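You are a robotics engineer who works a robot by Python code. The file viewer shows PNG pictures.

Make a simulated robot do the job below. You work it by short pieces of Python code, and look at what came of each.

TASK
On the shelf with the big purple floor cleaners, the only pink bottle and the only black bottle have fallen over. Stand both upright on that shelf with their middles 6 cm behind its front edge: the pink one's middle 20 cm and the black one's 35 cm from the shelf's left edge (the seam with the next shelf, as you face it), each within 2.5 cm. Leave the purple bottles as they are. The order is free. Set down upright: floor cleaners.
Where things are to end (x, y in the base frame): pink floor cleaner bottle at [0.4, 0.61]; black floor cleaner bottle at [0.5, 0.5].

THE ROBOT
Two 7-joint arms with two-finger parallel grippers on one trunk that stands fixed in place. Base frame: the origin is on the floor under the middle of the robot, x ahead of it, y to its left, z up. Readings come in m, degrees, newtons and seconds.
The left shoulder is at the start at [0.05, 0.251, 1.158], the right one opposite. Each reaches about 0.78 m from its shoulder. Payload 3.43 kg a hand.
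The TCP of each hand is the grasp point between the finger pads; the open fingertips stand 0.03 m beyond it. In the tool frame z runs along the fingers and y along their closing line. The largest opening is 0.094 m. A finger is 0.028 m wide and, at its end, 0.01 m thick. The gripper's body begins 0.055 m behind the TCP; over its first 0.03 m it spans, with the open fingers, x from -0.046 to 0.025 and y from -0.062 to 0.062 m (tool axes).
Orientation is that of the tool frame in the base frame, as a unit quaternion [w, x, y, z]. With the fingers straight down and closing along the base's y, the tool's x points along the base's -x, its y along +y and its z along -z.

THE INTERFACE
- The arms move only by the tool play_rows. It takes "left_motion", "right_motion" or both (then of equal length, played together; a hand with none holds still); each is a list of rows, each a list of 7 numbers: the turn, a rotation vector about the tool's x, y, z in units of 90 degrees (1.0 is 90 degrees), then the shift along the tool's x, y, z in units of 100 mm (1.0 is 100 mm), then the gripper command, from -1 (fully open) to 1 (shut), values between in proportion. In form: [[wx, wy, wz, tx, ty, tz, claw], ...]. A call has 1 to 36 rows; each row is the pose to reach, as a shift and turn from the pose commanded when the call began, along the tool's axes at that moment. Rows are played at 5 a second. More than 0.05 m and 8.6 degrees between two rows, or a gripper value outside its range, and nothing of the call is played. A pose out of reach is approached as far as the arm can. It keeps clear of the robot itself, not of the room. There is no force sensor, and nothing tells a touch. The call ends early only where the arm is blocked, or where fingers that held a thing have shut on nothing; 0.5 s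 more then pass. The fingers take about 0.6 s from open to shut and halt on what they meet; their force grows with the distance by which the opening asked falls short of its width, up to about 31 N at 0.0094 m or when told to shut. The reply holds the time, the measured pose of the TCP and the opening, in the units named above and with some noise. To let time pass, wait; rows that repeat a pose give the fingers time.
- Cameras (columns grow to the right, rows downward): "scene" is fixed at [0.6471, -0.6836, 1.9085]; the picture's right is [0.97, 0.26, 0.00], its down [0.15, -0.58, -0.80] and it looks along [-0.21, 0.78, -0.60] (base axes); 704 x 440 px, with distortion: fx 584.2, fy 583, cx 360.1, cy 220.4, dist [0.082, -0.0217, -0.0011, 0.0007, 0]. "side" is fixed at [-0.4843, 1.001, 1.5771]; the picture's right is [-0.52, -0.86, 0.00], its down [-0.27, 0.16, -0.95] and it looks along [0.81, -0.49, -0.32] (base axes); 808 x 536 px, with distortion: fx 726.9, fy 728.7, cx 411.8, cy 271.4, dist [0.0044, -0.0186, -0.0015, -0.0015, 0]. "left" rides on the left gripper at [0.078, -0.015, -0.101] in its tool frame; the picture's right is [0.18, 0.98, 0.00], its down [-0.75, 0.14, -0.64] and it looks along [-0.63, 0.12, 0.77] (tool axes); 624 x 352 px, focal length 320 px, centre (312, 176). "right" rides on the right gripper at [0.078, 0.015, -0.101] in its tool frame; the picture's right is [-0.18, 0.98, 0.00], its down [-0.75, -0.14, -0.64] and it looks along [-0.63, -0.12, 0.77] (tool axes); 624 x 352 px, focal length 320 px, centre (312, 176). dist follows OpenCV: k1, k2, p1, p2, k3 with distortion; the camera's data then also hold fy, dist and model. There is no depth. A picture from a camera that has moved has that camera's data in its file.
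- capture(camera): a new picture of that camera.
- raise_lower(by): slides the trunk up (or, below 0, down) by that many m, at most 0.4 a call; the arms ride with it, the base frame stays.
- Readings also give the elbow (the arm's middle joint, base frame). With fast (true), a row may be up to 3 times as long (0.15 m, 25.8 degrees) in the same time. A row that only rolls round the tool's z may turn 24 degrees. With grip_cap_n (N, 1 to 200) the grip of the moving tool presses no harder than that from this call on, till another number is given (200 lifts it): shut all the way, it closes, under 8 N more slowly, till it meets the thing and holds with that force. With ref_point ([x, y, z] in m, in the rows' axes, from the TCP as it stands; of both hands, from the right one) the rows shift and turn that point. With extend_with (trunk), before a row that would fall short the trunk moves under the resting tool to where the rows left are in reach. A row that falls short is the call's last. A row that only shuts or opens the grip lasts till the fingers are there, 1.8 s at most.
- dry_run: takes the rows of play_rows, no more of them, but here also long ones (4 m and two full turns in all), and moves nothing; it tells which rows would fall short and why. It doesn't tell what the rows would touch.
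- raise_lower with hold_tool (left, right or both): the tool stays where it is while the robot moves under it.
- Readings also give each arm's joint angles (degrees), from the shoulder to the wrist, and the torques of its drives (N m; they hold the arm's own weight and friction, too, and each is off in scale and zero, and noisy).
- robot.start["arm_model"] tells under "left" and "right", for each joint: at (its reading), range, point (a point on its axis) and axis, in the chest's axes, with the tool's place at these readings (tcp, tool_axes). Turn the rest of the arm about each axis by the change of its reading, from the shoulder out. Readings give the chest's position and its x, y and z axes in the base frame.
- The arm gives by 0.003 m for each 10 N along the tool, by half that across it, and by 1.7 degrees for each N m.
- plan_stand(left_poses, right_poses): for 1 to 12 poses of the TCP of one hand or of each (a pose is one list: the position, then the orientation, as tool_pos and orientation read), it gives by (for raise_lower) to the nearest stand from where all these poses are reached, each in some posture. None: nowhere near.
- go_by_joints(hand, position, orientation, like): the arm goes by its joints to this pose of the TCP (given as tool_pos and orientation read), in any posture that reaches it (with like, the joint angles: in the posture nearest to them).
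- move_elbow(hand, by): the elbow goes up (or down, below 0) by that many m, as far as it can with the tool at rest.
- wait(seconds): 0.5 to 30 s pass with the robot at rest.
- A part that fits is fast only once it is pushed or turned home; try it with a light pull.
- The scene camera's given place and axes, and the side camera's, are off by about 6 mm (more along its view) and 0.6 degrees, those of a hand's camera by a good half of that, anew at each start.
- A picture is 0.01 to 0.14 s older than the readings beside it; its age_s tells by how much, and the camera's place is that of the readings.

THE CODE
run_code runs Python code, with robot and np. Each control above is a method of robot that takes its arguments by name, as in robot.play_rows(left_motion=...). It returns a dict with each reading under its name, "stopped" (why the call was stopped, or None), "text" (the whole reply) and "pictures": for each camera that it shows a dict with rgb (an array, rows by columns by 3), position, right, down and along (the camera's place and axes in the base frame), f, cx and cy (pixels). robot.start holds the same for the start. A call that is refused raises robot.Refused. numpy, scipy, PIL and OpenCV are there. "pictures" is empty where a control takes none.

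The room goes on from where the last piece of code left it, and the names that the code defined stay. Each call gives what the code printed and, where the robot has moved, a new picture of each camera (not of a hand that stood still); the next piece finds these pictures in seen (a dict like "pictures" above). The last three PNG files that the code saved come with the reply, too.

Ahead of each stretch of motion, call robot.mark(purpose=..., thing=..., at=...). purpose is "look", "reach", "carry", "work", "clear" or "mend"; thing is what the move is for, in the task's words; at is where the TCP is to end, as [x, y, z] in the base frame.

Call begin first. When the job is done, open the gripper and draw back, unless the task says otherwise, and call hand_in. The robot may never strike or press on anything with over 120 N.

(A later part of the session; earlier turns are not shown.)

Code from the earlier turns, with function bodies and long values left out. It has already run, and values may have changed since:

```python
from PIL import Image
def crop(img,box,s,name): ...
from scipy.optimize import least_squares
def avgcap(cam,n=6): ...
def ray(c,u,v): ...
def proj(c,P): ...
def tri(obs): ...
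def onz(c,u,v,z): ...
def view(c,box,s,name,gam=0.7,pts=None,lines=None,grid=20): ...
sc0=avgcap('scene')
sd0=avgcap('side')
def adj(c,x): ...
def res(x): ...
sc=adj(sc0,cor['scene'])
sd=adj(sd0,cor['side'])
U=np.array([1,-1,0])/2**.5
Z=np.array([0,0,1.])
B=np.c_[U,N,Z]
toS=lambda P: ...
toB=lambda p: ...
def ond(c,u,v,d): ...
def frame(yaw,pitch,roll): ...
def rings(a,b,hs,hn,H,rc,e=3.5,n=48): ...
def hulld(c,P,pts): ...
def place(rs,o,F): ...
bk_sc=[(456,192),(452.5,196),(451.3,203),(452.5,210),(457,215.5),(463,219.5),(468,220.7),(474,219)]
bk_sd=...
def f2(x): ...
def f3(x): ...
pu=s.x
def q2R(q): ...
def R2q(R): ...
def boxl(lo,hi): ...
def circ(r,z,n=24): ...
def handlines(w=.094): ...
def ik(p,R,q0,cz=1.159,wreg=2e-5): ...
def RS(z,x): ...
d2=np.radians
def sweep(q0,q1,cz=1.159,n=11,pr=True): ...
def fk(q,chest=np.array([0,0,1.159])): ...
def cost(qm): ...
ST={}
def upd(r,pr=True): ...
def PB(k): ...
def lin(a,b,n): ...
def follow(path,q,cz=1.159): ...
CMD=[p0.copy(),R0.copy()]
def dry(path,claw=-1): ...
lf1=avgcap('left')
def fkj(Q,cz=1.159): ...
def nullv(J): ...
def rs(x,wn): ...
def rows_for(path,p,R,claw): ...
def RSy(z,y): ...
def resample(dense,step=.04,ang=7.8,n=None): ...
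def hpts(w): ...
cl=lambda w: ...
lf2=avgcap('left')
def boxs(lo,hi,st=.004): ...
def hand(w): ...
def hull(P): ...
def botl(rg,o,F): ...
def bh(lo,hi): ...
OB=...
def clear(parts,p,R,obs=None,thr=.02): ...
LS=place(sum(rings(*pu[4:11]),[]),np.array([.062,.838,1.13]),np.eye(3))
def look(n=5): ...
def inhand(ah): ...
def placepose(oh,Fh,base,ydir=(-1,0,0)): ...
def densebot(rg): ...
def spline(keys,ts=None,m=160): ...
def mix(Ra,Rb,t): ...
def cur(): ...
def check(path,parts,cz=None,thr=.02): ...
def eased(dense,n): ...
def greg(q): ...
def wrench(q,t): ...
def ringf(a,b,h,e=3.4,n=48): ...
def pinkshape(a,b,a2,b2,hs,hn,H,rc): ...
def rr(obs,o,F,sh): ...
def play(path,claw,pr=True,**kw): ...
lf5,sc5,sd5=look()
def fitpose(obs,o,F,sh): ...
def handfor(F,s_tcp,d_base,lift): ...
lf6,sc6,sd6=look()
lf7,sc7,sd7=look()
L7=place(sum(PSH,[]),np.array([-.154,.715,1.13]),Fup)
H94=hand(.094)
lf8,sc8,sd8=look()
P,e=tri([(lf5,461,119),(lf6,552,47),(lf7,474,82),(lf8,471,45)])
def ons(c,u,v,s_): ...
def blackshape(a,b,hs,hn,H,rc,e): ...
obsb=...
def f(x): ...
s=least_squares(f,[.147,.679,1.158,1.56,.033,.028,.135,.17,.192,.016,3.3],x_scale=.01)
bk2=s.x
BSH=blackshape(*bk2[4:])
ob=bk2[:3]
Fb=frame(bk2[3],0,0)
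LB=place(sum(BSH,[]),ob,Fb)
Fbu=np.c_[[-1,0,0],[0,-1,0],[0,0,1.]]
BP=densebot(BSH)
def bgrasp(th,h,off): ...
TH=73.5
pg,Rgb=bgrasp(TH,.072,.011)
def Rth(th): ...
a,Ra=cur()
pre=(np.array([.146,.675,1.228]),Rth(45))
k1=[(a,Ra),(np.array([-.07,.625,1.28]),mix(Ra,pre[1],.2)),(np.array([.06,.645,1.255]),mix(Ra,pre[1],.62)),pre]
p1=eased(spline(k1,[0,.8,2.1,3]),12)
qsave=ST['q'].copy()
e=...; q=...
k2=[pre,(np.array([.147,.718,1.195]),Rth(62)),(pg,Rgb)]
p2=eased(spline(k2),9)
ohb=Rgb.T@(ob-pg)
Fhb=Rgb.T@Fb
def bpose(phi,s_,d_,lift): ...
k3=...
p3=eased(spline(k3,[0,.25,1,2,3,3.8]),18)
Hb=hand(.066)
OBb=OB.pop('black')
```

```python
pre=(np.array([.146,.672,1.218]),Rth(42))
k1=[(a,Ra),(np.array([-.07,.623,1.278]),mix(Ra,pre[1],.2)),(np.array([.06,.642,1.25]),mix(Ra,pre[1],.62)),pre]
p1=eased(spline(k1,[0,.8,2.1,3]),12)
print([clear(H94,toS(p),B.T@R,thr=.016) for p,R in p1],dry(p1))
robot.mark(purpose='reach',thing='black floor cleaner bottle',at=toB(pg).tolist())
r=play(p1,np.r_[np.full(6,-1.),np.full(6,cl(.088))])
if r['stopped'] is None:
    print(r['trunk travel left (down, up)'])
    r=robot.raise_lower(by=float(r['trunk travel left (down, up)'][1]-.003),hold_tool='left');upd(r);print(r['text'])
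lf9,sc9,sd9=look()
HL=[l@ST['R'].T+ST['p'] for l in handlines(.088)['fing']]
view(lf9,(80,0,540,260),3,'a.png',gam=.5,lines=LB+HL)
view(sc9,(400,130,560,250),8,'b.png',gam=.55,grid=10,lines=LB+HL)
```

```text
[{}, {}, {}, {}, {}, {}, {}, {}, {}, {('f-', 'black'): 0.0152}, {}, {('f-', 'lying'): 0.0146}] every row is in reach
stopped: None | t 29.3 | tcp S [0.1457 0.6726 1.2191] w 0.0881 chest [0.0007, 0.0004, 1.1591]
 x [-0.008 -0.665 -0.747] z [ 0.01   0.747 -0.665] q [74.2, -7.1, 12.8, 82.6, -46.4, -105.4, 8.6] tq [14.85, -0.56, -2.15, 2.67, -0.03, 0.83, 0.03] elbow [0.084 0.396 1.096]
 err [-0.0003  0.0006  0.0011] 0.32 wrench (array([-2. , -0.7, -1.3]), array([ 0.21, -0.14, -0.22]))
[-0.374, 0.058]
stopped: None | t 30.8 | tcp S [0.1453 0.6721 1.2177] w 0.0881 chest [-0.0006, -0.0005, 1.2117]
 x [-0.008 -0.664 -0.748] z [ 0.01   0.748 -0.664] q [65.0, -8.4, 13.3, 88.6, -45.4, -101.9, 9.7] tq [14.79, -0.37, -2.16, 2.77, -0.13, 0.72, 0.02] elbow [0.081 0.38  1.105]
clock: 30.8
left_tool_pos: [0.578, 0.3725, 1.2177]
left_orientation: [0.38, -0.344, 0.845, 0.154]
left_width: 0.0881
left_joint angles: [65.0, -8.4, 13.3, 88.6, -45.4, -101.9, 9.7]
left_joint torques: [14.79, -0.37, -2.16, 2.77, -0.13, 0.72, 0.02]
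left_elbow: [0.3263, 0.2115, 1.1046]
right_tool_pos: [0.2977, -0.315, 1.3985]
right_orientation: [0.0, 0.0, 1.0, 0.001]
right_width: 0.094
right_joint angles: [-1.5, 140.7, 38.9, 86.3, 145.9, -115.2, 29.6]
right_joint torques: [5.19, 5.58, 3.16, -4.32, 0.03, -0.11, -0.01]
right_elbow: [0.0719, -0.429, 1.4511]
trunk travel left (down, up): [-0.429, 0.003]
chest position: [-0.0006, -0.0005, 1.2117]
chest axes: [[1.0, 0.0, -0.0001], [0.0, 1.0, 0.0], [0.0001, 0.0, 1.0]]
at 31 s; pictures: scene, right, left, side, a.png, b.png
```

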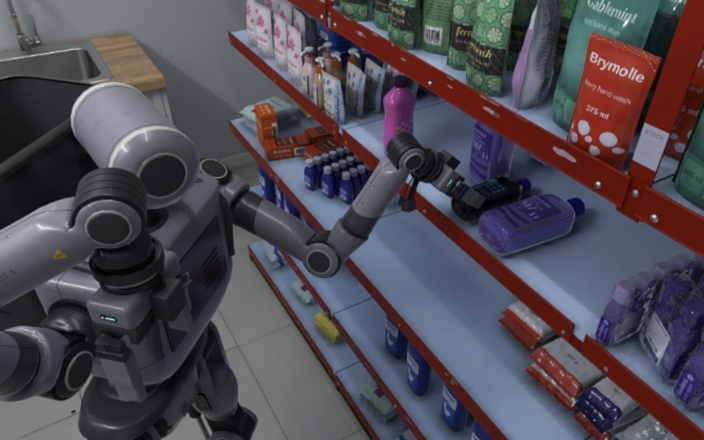

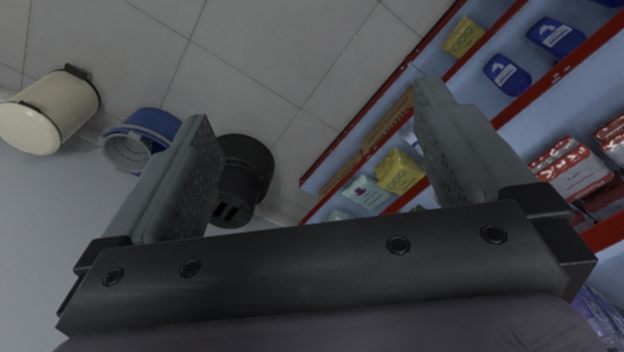

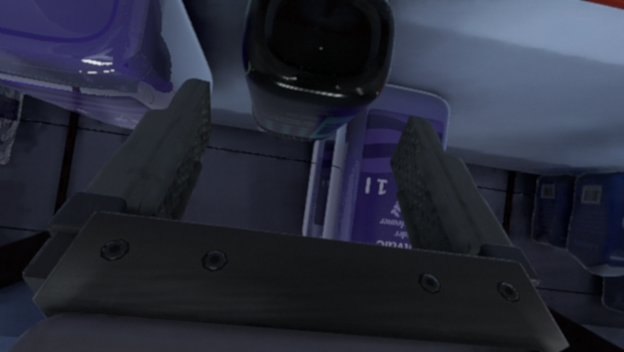

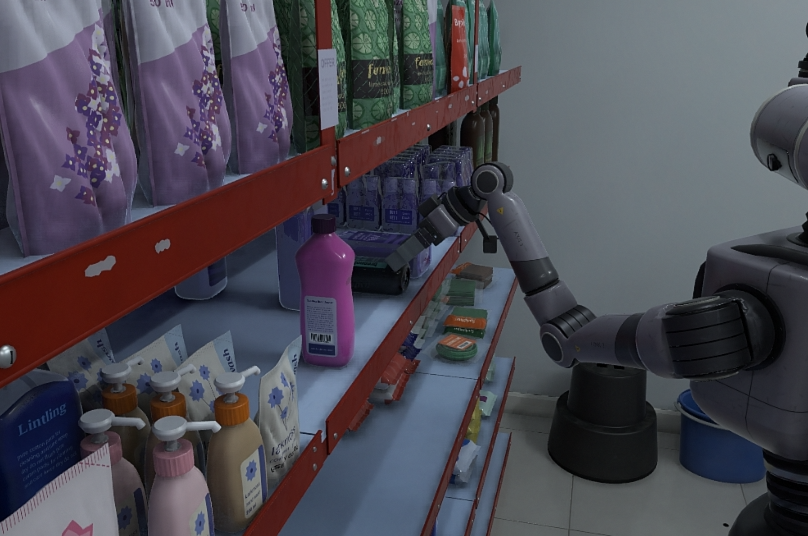

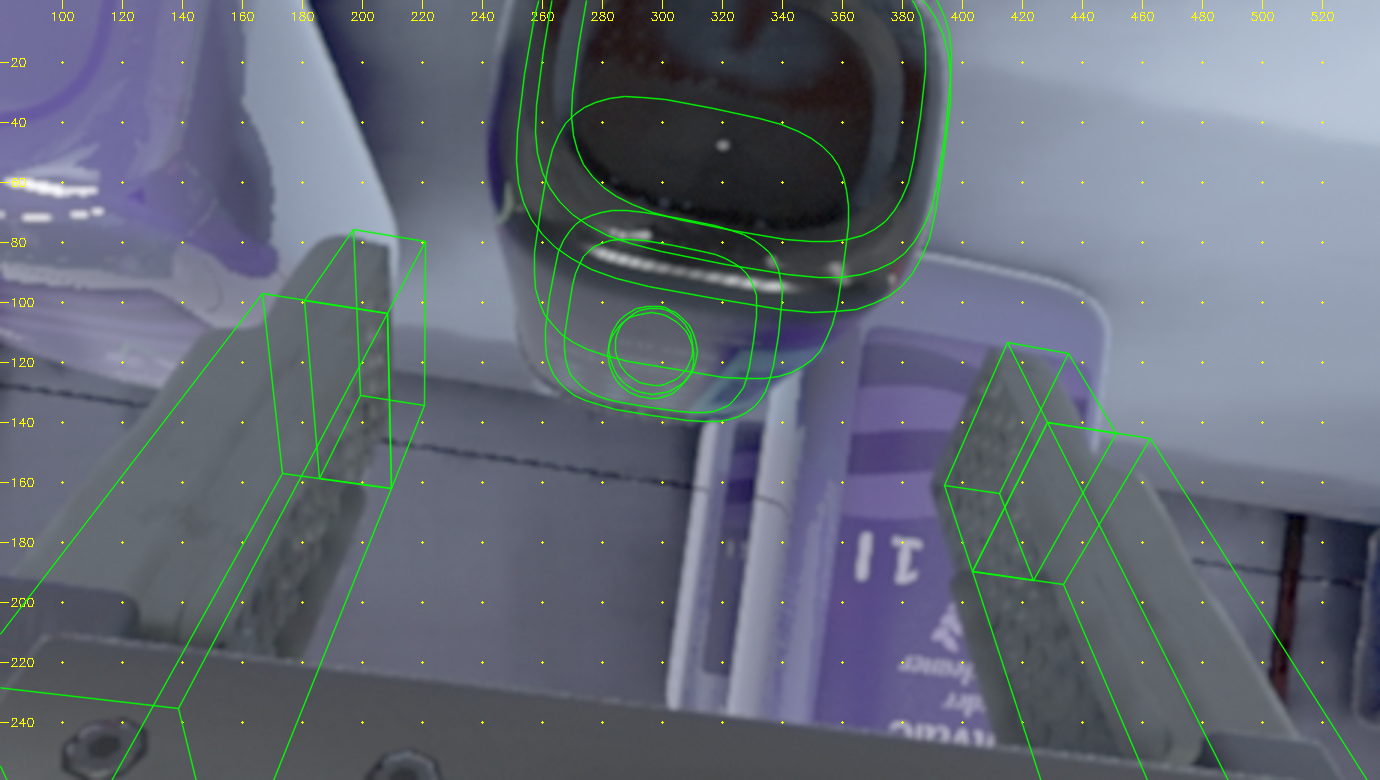

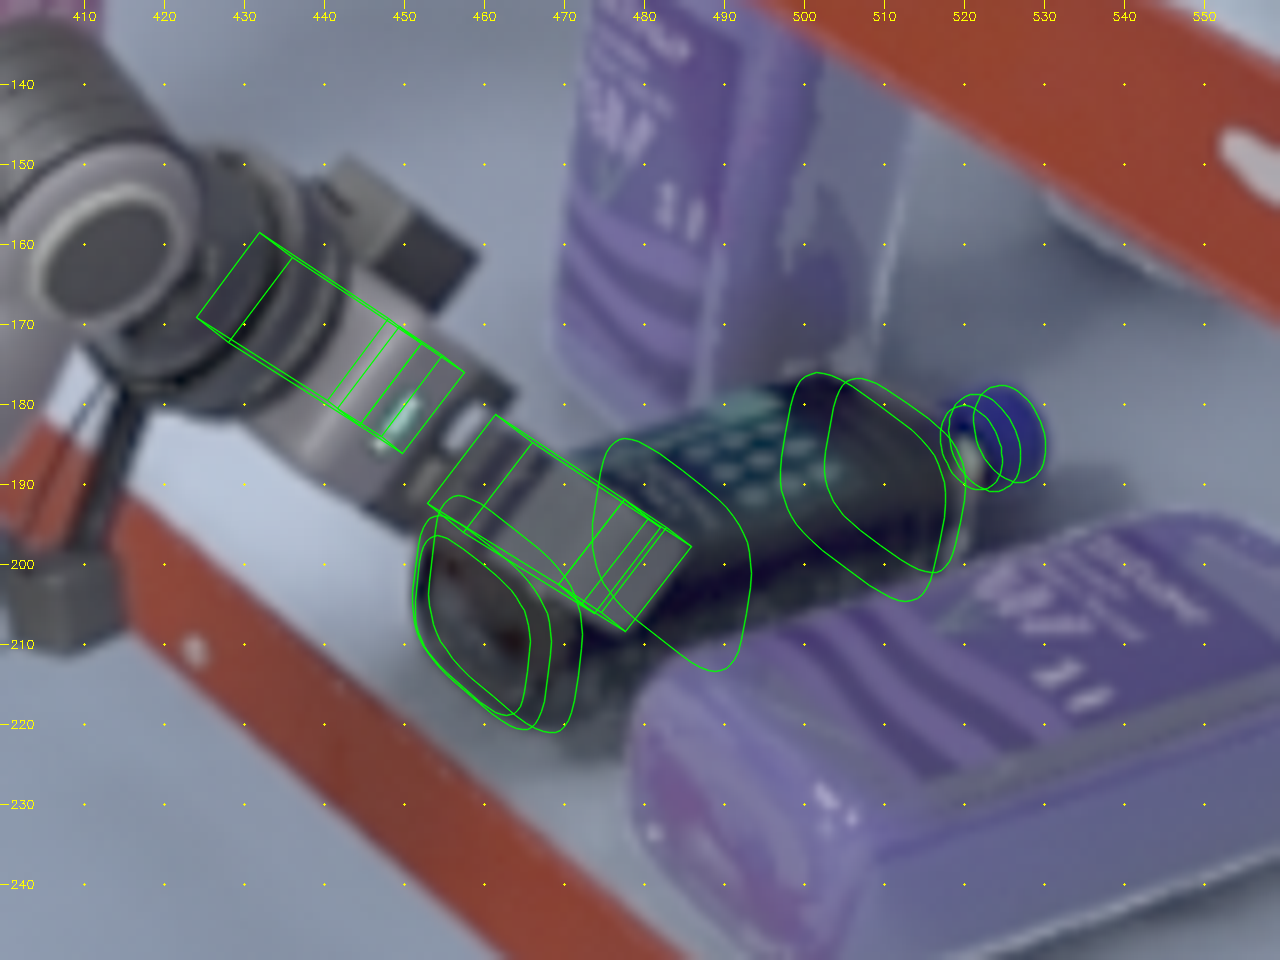

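```python
pg2=pg+[.001,0,0]
k2=[cur(),(np.array([.1475,.714,1.186]),Rth(59)),(pg2,Rgb)]
p2=eased(spline(k2),9);check(p2,hand(.088),thr=.022);t=dry(p2);print(t)
if t=='every row is in reach':
    robot.mark(purpose='reach',thing='black floor cleaner bottle',at=toB(pg2).tolist())
    r=play(p2,cl(.088))
```

```text
[0.146 0.675 1.215] [  66.   -8.   14.   87.  -45. -103.   10.] 0.0 [0.08 0.38 1.11] {('f+', 'black'): 0.0159, ('f-', 'lying'): 0.0168, ('f-', 'black'): 0.0148}
[0.146 0.684 1.208] [  68.   -7.   16.   83.  -44. -103.   10.] 0.0 [0.08 0.39 1.12] {('f+', 'black'): 0.0129, ('f-', 'lying'): 0.0159, ('f-', 'black'): 0.0121}
[0.147 0.695 1.199] [  70.   -6.   18.   77.  -43. -104.   11.] 0.0 [0.08 0.4  1.13] {('f+', 'black'): 0.0114, ('f-', 'lying'): 0.0128, ('f-', 'black'): 0.0111}
[0.147 0.706 1.191] [  73.   -4.   21.   71.  -42. -105.   11.] 0.0 [0.07 0.41 1.14] {('f+', 'black'): 0.0111, ('f-', 'lying'): 0.0119, ('f-', 'black'): 0.0112}
[0.148 0.716 1.185] [  76.   -2.   23.   64.  -41. -105.   13.] 0.0001 [0.07 0.42 1.16] {('f+', 'shelf'): 0.0217, ('f+', 'black'): 0.0108, ('f-', 'lying'): 0.0118, ('f-', 'shelf'): 0.0217, ('f-', 'black'): 0.0114}
[0.148 0.726 1.179] [  80.   -0.   25.   55.  -40. -105.   14.] 0.0001 [0.06 0.43 1.18] {('f+', 'shelf'): 0.0157, ('f+', 'black'): 0.0106, ('f-', 'lying'): 0.012, ('f-', 'shelf'): 0.0157, ('f-', 'black'): 0.0117}
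[0.148 0.737 1.174] [  85.    3.   26.   45.  -39. -104.   16.] 0.0001 [0.05 0.44 1.2 ] {('f+', 'shelf'): 0.0105, ('f+', 'black'): 0.0104, ('f-', 'lying'): 0.0123, ('f-', 'shelf'): 0.0105, ('f-', 'black'): 0.0119}
[0.149 0.745 1.17 ] [  90.    6.   28.   33.  -38. -102.   19.] 0.0002 [0.04 0.45 1.23] {('f+', 'shelf'): 0.0073, ('f+', 'black'): 0.0102, ('f-', 'lying'): 0.0125, ('f-', 'shelf'): 0.0073, ('f-', 'black'): 0.0121}
[0.149 0.747 1.169] [  92.    7.   28.   28.  -38. -101.   21.] 0.0001 [0.03 0.45 1.24] {('f+', 'shelf'): 0.0065, ('f+', 'black'): 0.0101, ('f-', 'lying'): 0.0126, ('f-', 'shelf'): 0.0065, ('f-', 'black'): 0.0121}
every row is in reach
stopped: None | t 33.0 | tcp S [0.1489 0.7476 1.1687] w 0.0881 chest [-0.0006, -0.0004, 1.2117]
 x [-0.009 -0.959 -0.283] z [ 0.005  0.283 -0.959] q [91.9, 7.3, 28.3, 27.7, -38.4, -100.6, 20.9] tq [16.05, -0.42, -1.29, 4.43, -0.04, 0.29, -0.05] elbow [0.033 0.453 1.245]
 err [ 0.0002  0.0003 -0.0006] 0.24 wrench (array([1.5, 3.1, 1.7]), array([-0.64,  0.32,  0.14]))
at 33 s; pictures: scene, left, side
```

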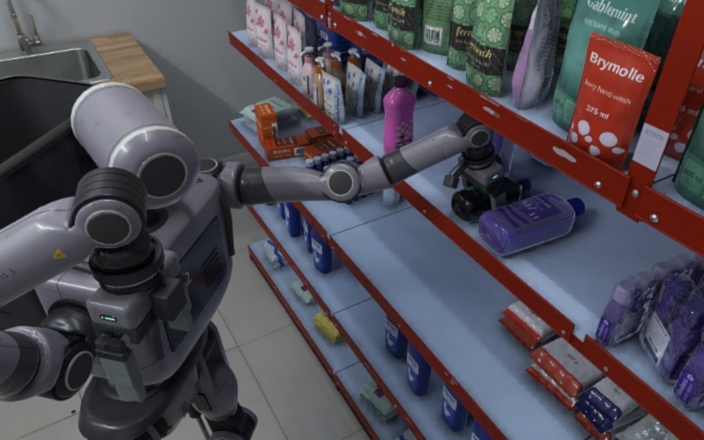

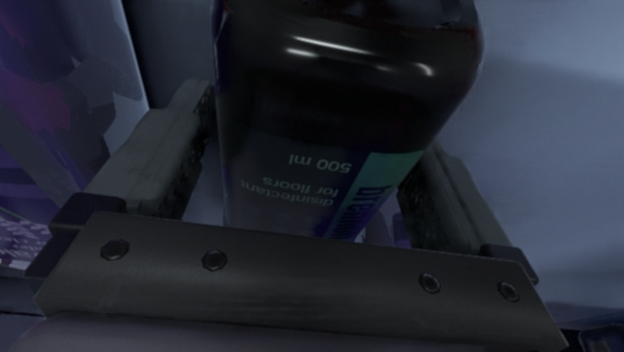

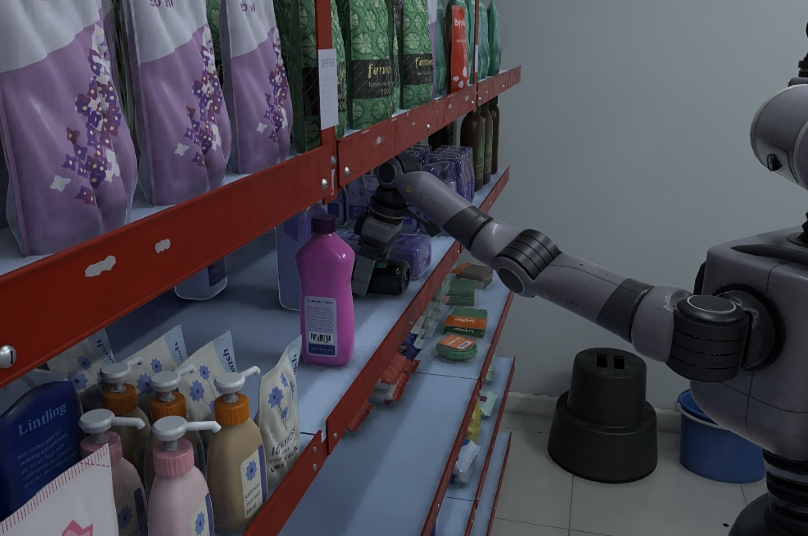

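```python
robot.mark(purpose='reach',thing='black floor cleaner bottle',at=toB(pg2).tolist())
r=play([tuple(CMD)],1)
lfA,scA,sdA=look()
view(lfA,(80,0,540,260),2,'a.png',gam=.5)
if .058<ST['left_width']<.076:
    OBb=OB.pop('black')
    k3=[cur(),bpose(4,.150,.746,.005),bpose(25,.151,.734,.009),bpose(55,.137,.712,.009),bpose(80,.08,.699,.009),bpose(90,.001,.695,.009)]
    p3=eased(spline(k3,[0,.25,1,2,3,3.8]),20)
    print(dry(p3,1))
    robot.mark(purpose='carry',thing='black floor cleaner bottle',at=toB(bpose(90,.001,.695,0)[0]).tolist())
    r=play(p3[:8],1)
    lfB,scB,sdB=look()
    pS=toS(ST['p']);RSm=B.T@ST['R'];LBb=place(sum(BSH,[]),pS+RSm@ohb,RSm@Fhb)
    view(lfB,(80,0,540,260),2,'b.png',gam=.5)
    view(scB,(420,120,560,250),8,'c.png',gam=.55,grid=10,lines=LBb)
```

```text
stopped: None | t 34.4 | tcp S [0.1467 0.7482 1.169 ] w 0.0747 chest [-0.0007, -0.0003, 1.2117]
 x [-0.01  -0.959 -0.283] z [ 0.005  0.283 -0.959] q [91.6, 7.2, 28.3, 28.4, -38.3, -100.7, 20.5] tq [16.48, -1.55, -1.42, 3.85, 0.25, 0.17, -0.01] elbow [0.031 0.453 1.237]
 err [-0.002   0.001  -0.0003] 0.21 wrench (array([-4.8, -3.3, -1.4]), array([ 0.91, -0.59, -0.16]))
every row is in reach
stopped: None | t 36.5 | tcp S [0.1475 0.7256 1.2065] w 0.0747 chest [-0.0001, -0.0001, 1.2117]
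 x [-0.007 -0.613 -0.79 ] z [ 0.014  0.79  -0.613] q [65.9, -4.6, 15.9, 79.4, -42.6, -90.7, 12.6] tq [18.57, 1.2, -3.0, 5.02, -0.32, 1.54, 0.03] elbow [0.07  0.396 1.109]
 err [-0.0012 -0.0005 -0.0001] 0.52 wrench (array([-1.6, -3.7, -7.5]), array([ 0.79, -0.16, -0.24]))
at 36 s; pictures: scene, left, side, a.png, b.png, c.png
```

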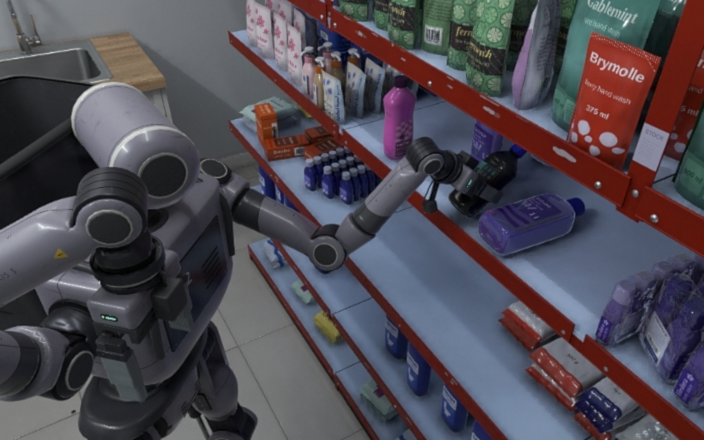

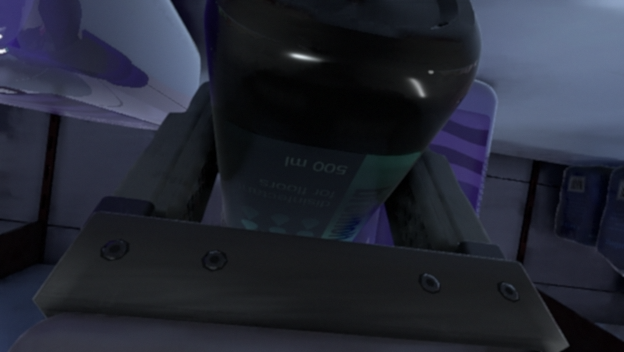

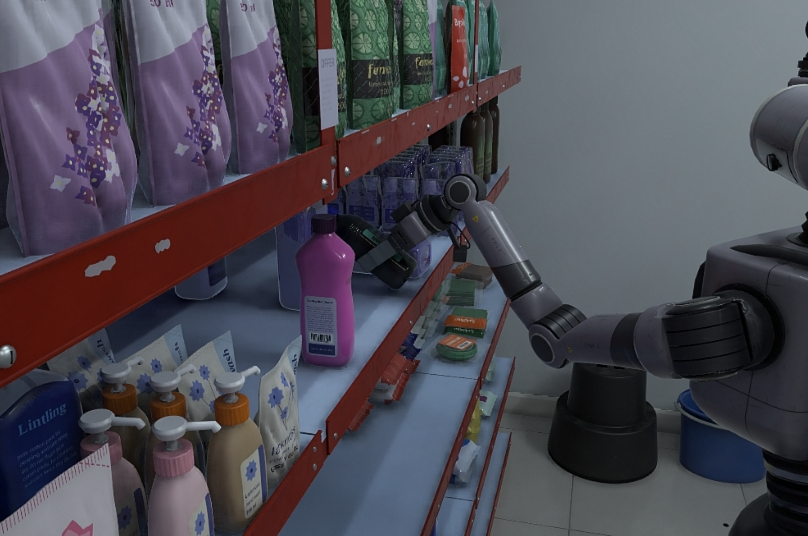

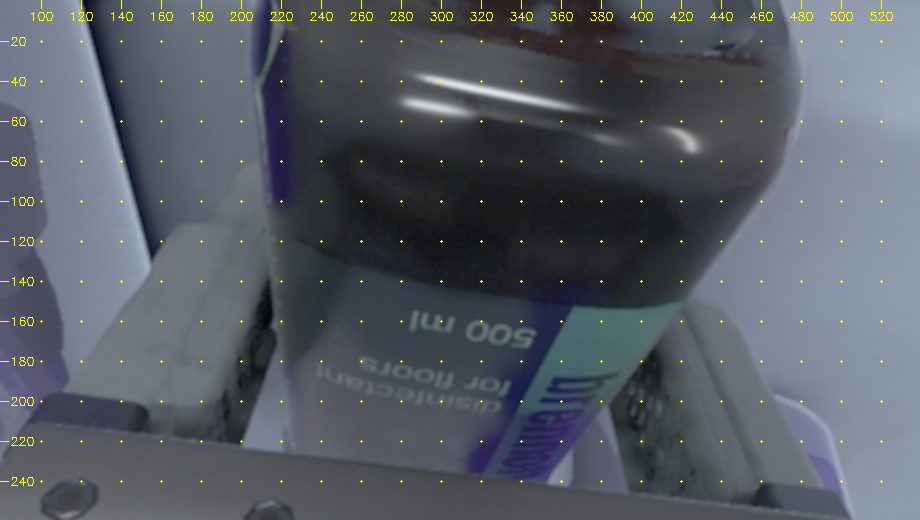

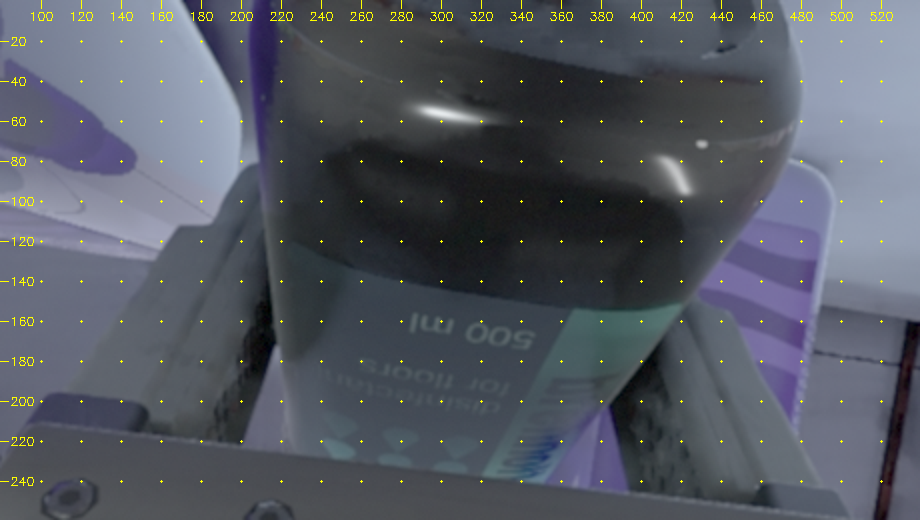

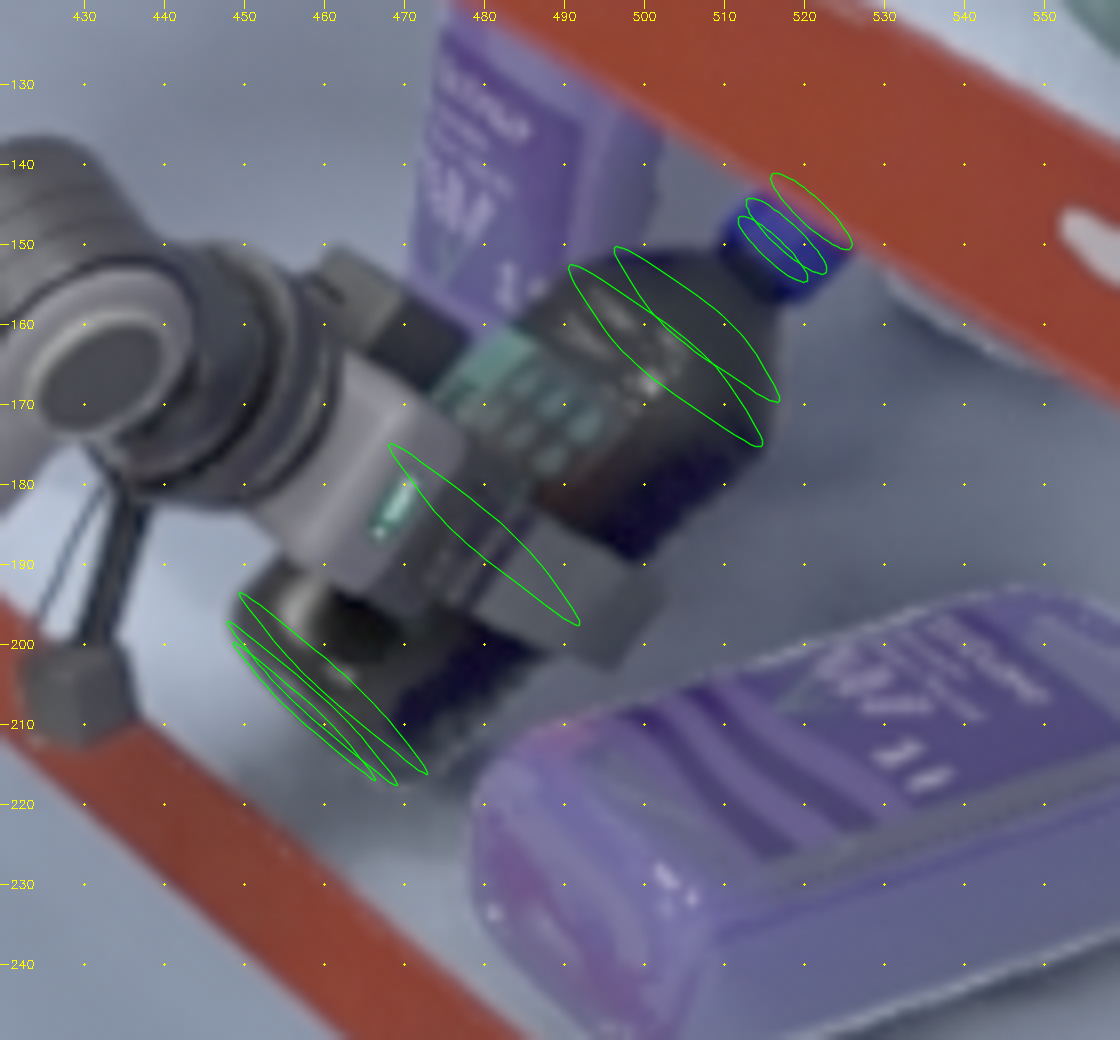

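```python
robot.mark(purpose='carry',thing='black floor cleaner bottle',at=toB(bpose(90,.001,.695,0)[0]).tolist())
r=play(p3[8:],1)
lfC,scC,sdC=look()
pS=toS(ST['p']);RSm=B.T@ST['R'];LBb=place(sum(BSH,[]),pS+RSm@ohb,RSm@Fhb);print(pS+RSm@ohb,(RSm@Fhb)[:,2])
view(lfC,(80,0,540,260),2,'a.png',gam=.5)
view(scC,(390,90,490,210),9,'b.png',gam=.55,grid=10,lines=LBb)
view(sdC,(320,190,470,360),7,'c.png',gam=.55,grid=10,lines=LBb)
```

```text
stopped: None | t 39.8 | tcp S [6.0000e-04 6.9530e-01 1.2074e+00] w 0.0747 chest [-0.0002, -0.0001, 1.2117]
 x [ 0.001  0.285 -0.958] z [-0.002  0.958  0.285] q [20.8, 9.2, 16.7, 117.5, -41.7, -40.7, 28.6] tq [11.87, 4.24, 0.16, 6.18, -0.66, 1.7, -0.03] elbow [-0.094  0.336  0.945]
 err [-0.0004  0.0003 -0.0005] 0.17 wrench (array([-1.9, -1.7, -5.6]), array([-0.07,  0.14, -0.45]))
[7.52319313e-04 7.05949094e-01 1.13854027e+00] [-0.00192779 -0.00151002  0.999997  ]
at 40 s; pictures: scene, left, side, a.png, b.png, c.png
```

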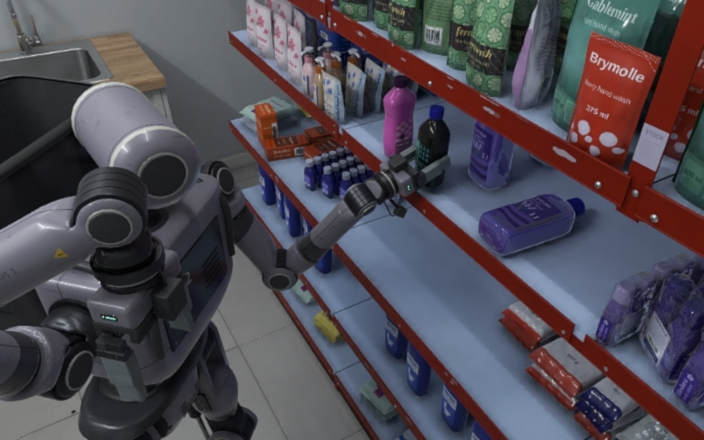

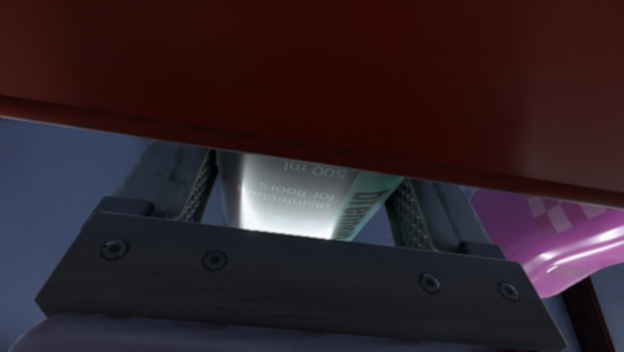

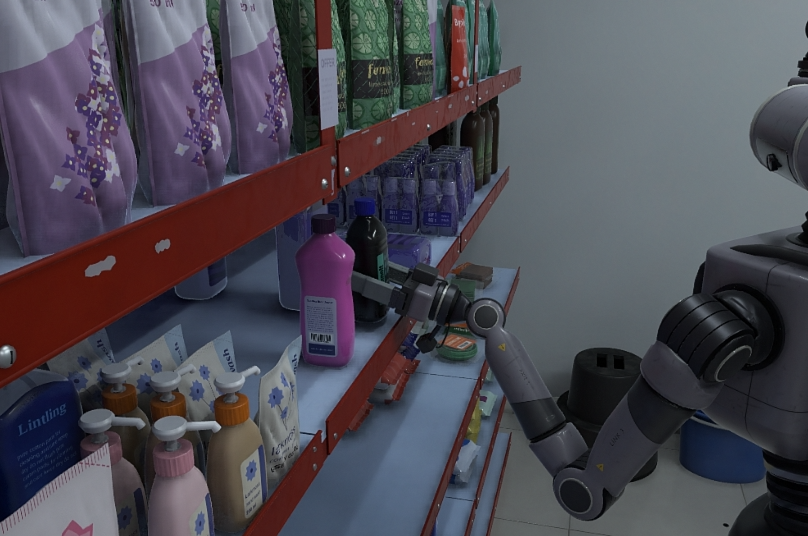

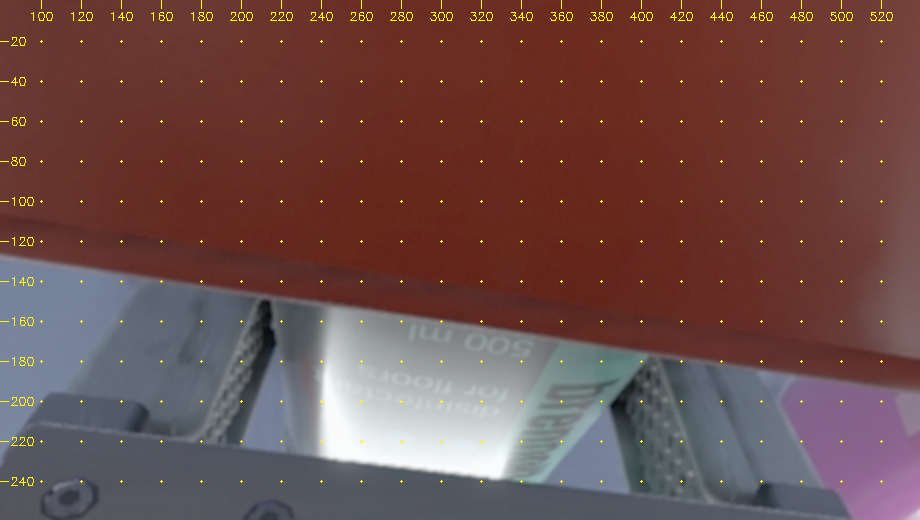

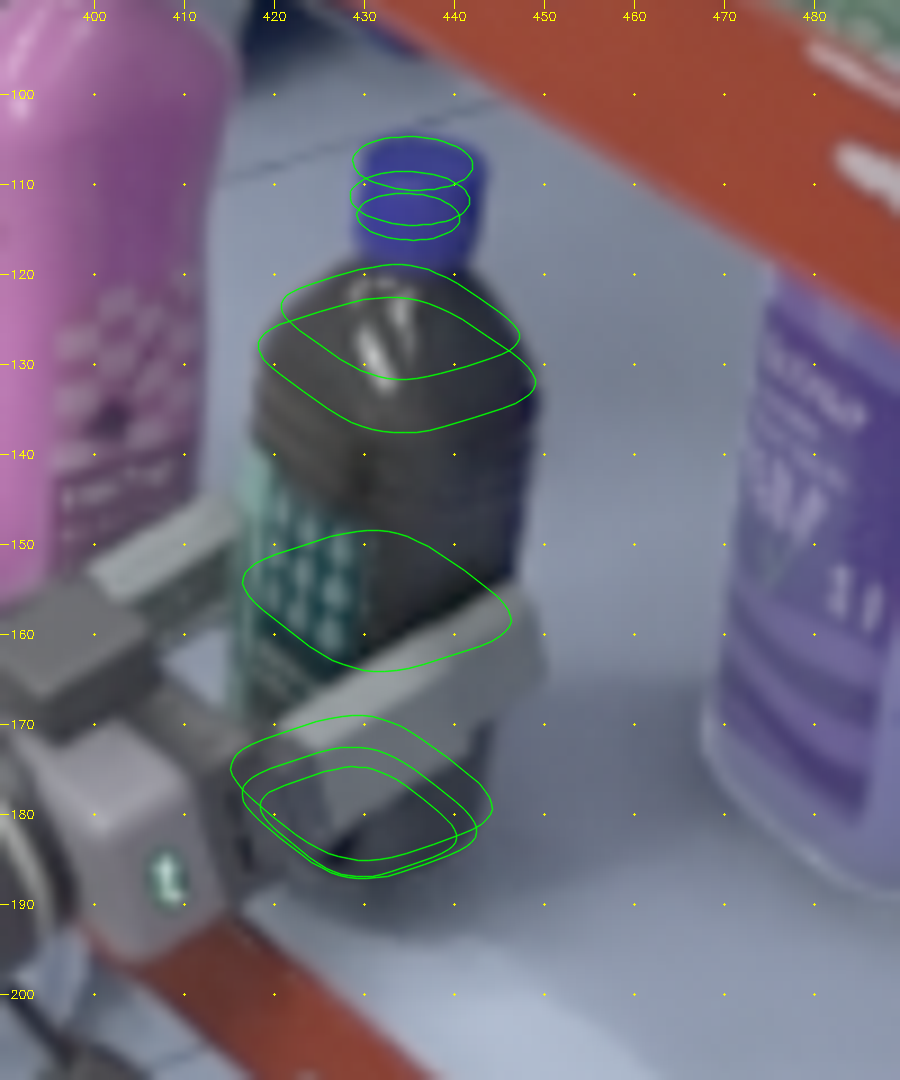

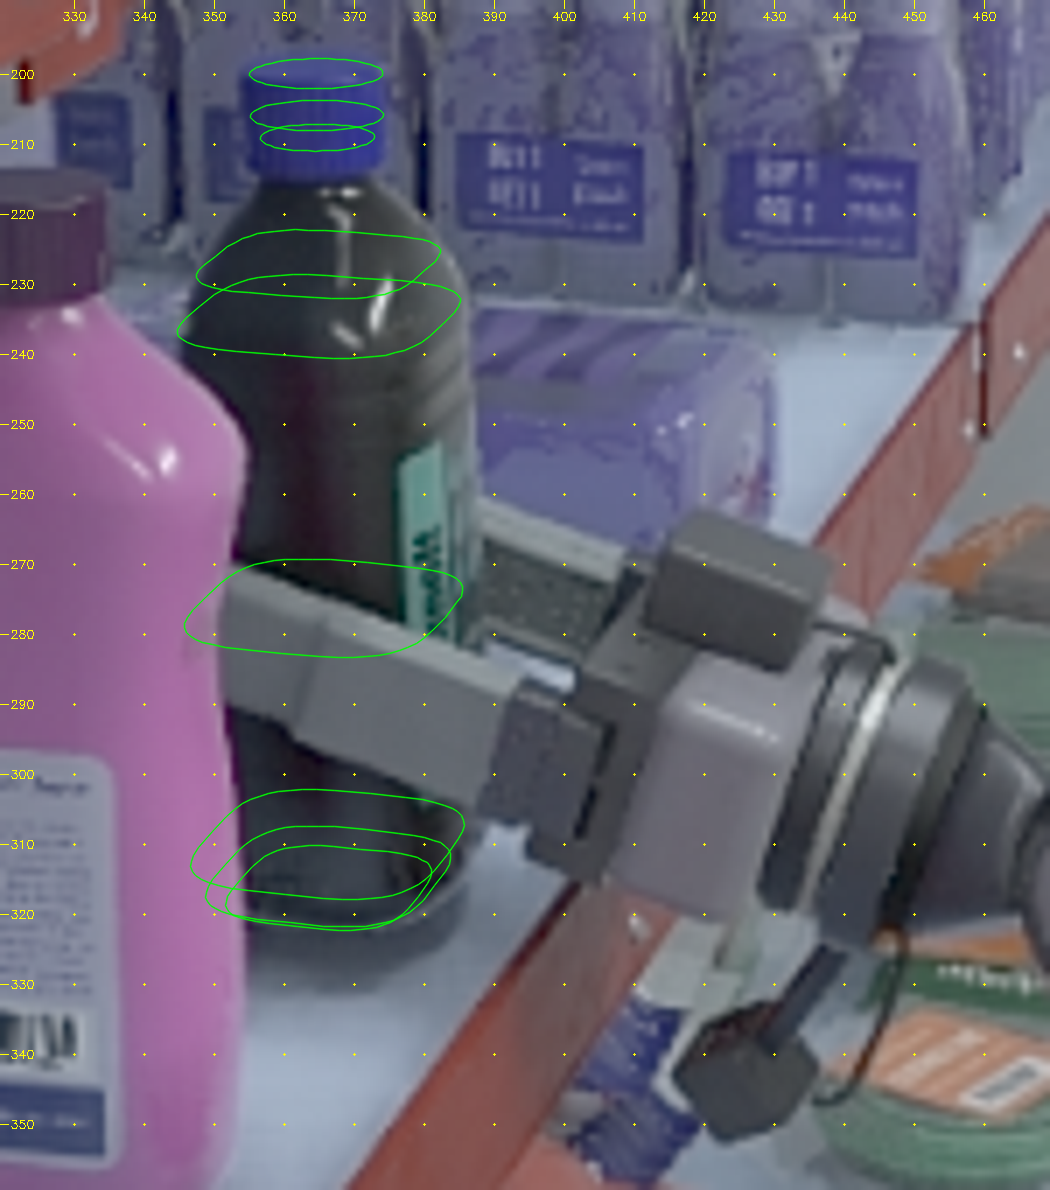

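```python
a,Ra=cur()
path=[(toB(a+d_),B@Ra) for d_ in([0,.001,-.003],[0,.002,-.0065],[0,.002,-.0095])]
robot.mark(purpose='carry',thing='black floor cleaner bottle',at=path[-1][0].tolist())
r=play(path,1)
```

```text
stopped: None | t 40.9 | tcp S [3.0000e-04 6.9620e-01 1.1979e+00] w 0.0747 chest [-0.0003, -0.0002, 1.2117]
 x [ 0.002  0.29  -0.957] z [-0.001  0.957  0.29 ] q [19.8, 8.3, 17.4, 116.8, -43.0, -38.6, 29.9] tq [10.06, 4.25, 0.34, 5.55, -0.64, 1.52, 0.06] elbow [-0.092  0.327  0.944]
 err [-0.0007 -0.0008 -0.0005] 0.38 wrench (array([-0. , -1.3, -0.7]), array([-0.83,  0.13, -0.18]))
at 41 s; pictures: scene, left, side
```

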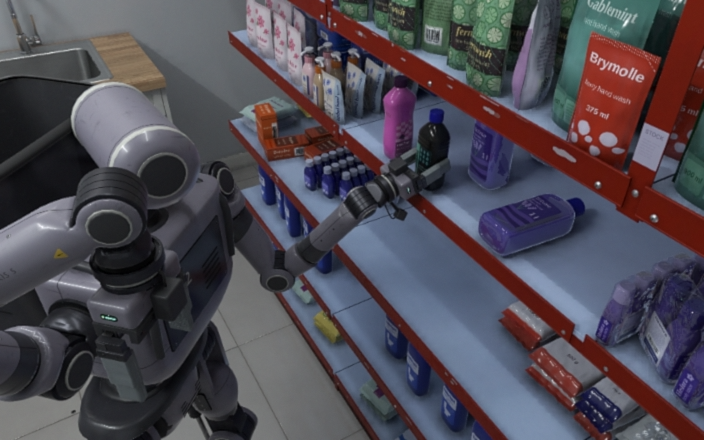

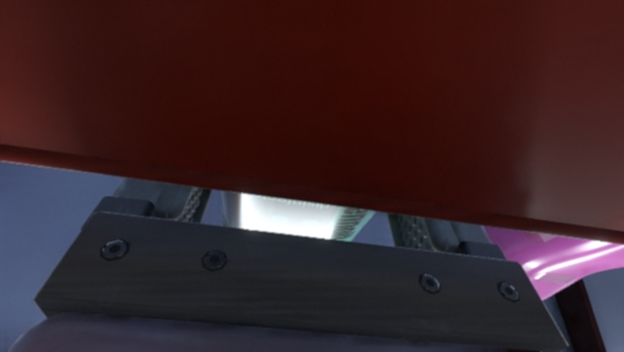

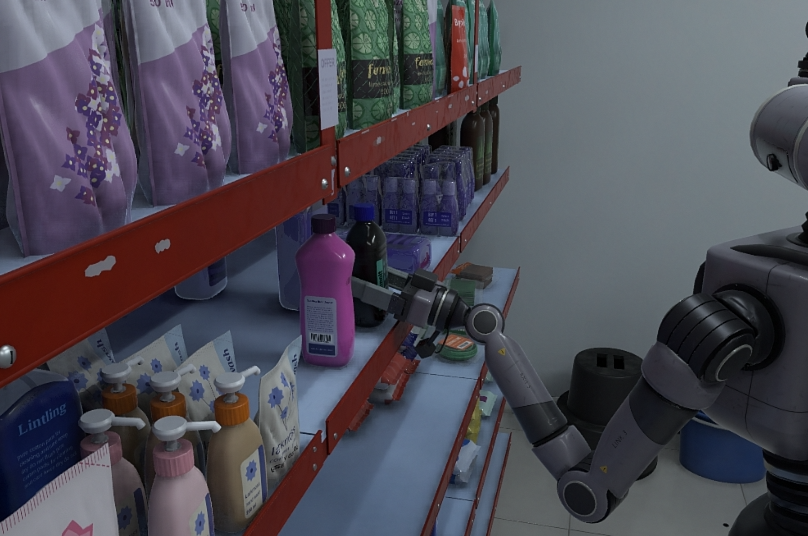

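```python
a,Ra=cur()
OB['black']=botl(blackshape(.037,.029,.138,.183,.193,.016,3.5),np.array([.001,.707,1.13]),Fbu)
kk=[(a,Ra),(a+[0,-.062,.006],Ra),(a+[.012,-.125,.015],mix(Ra,Rth(0),.5))]
pr_=eased(spline(kk),8);path=[(toB(a),B@Ra)]+pr_
check(pr_,H94);t=dry(path);print(t)
if t=='every row is in reach':
    robot.mark(purpose='clear',thing='black floor cleaner bottle',at=path[-1][0].tolist())
    r=play(path,-1)
    lfD,scD,sdD=look()
    LF=place(sum(BSH,[]),np.array([.001,.707,1.13]),Fbu)+L7
    view(scD,(330,60,610,270),5,'a.png',gam=.6,lines=LF+LS+place(sum(rings(*pu[4:11]),[]),pu[:3],frame(pu[3],0,0)))
    view(sdD,(260,180,450,380),6,'b.png',gam=.6,grid=10,lines=LF)
    ds=[]
    for A_,B_ in((scD,sc0),(sdD,sd0)):
        x=A_['rgb'];y=B_['rgb'];g=np.median(y.sum(2)/(x.sum(2)+1));ds.append(np.clip(np.abs(x*g-y)*4,0,255).astype(np.uint8))
    Image.fromarray(np.hstack([np.pad(ds[0],((0,96),(0,0),(0,0))),ds[1]])).save('c.png')
```

```text
[1.000e-03 6.910e-01 1.199e+00] [ 19.   8.  17. 118. -43. -40.  29.] 0.0 [-0.09  0.33  0.94] {('f+', 'black'): 0.01, ('f-', 'black'): 0.01, ('body', 'lip'): 0.0147}
[1.00e-03 6.73e-01 1.20e+00] [ 18.   7.  16. 122. -43. -41.  28.] 0.0 [-0.1   0.32  0.94] {('f+', 'black'): 0.01, ('f-', 'black'): 0.01}
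[1.000e-03 6.530e-01 1.202e+00] [ 16.   5.  15. 126. -44. -43.  27.] 0.0 [-0.1   0.31  0.93] {('f+', 'black'): 0.0123, ('f-', 'black'): 0.0123}
[1.000e-03 6.340e-01 1.205e+00] [ 14.   4.  13. 130. -45. -45.  26.] 0.0 [-0.1   0.29  0.93] {}
[0.003 0.614 1.207] [ 13.   2.  11. 134. -45. -49.  23.] 0.0 [-0.09  0.29  0.93] {}
[0.007 0.595 1.21 ] [ 13.   0.   8. 137. -45. -54.  20.] 0.0 [-0.08  0.28  0.93] {}
[0.011 0.578 1.212] [ 15.  -2.   5. 140. -46. -60.  16.] 0.0 [-0.07  0.28  0.93] {}
[0.013 0.572 1.213] [ 15.  -3.   4. 141. -46. -62.  14.] 0.0 [-0.06  0.27  0.93] {}
every row is in reach
stopped: None | t 44.0 | tcp S [0.0139 0.5729 1.2125] w 0.0939 chest [-0.0006, -0.0005, 1.2114]
 x [ 0.002  0.143 -0.99 ] z [0.009 0.99  0.143] q [15.0, -2.4, 4.4, 141.3, -46.2, -62.0, 14.7] tq [6.63, 0.97, -0.16, 3.15, -0.16, 1.05, 0.04] elbow [-0.067  0.276  0.929]
 err [ 0.0009  0.0009 -0.0009] 0.14 wrench (array([ 1.6, -1.2,  1.9]), array([-0.45, -0.02,  0.38]))
at 44 s; pictures: scene, left, side, a.png, b.png, c.png
```

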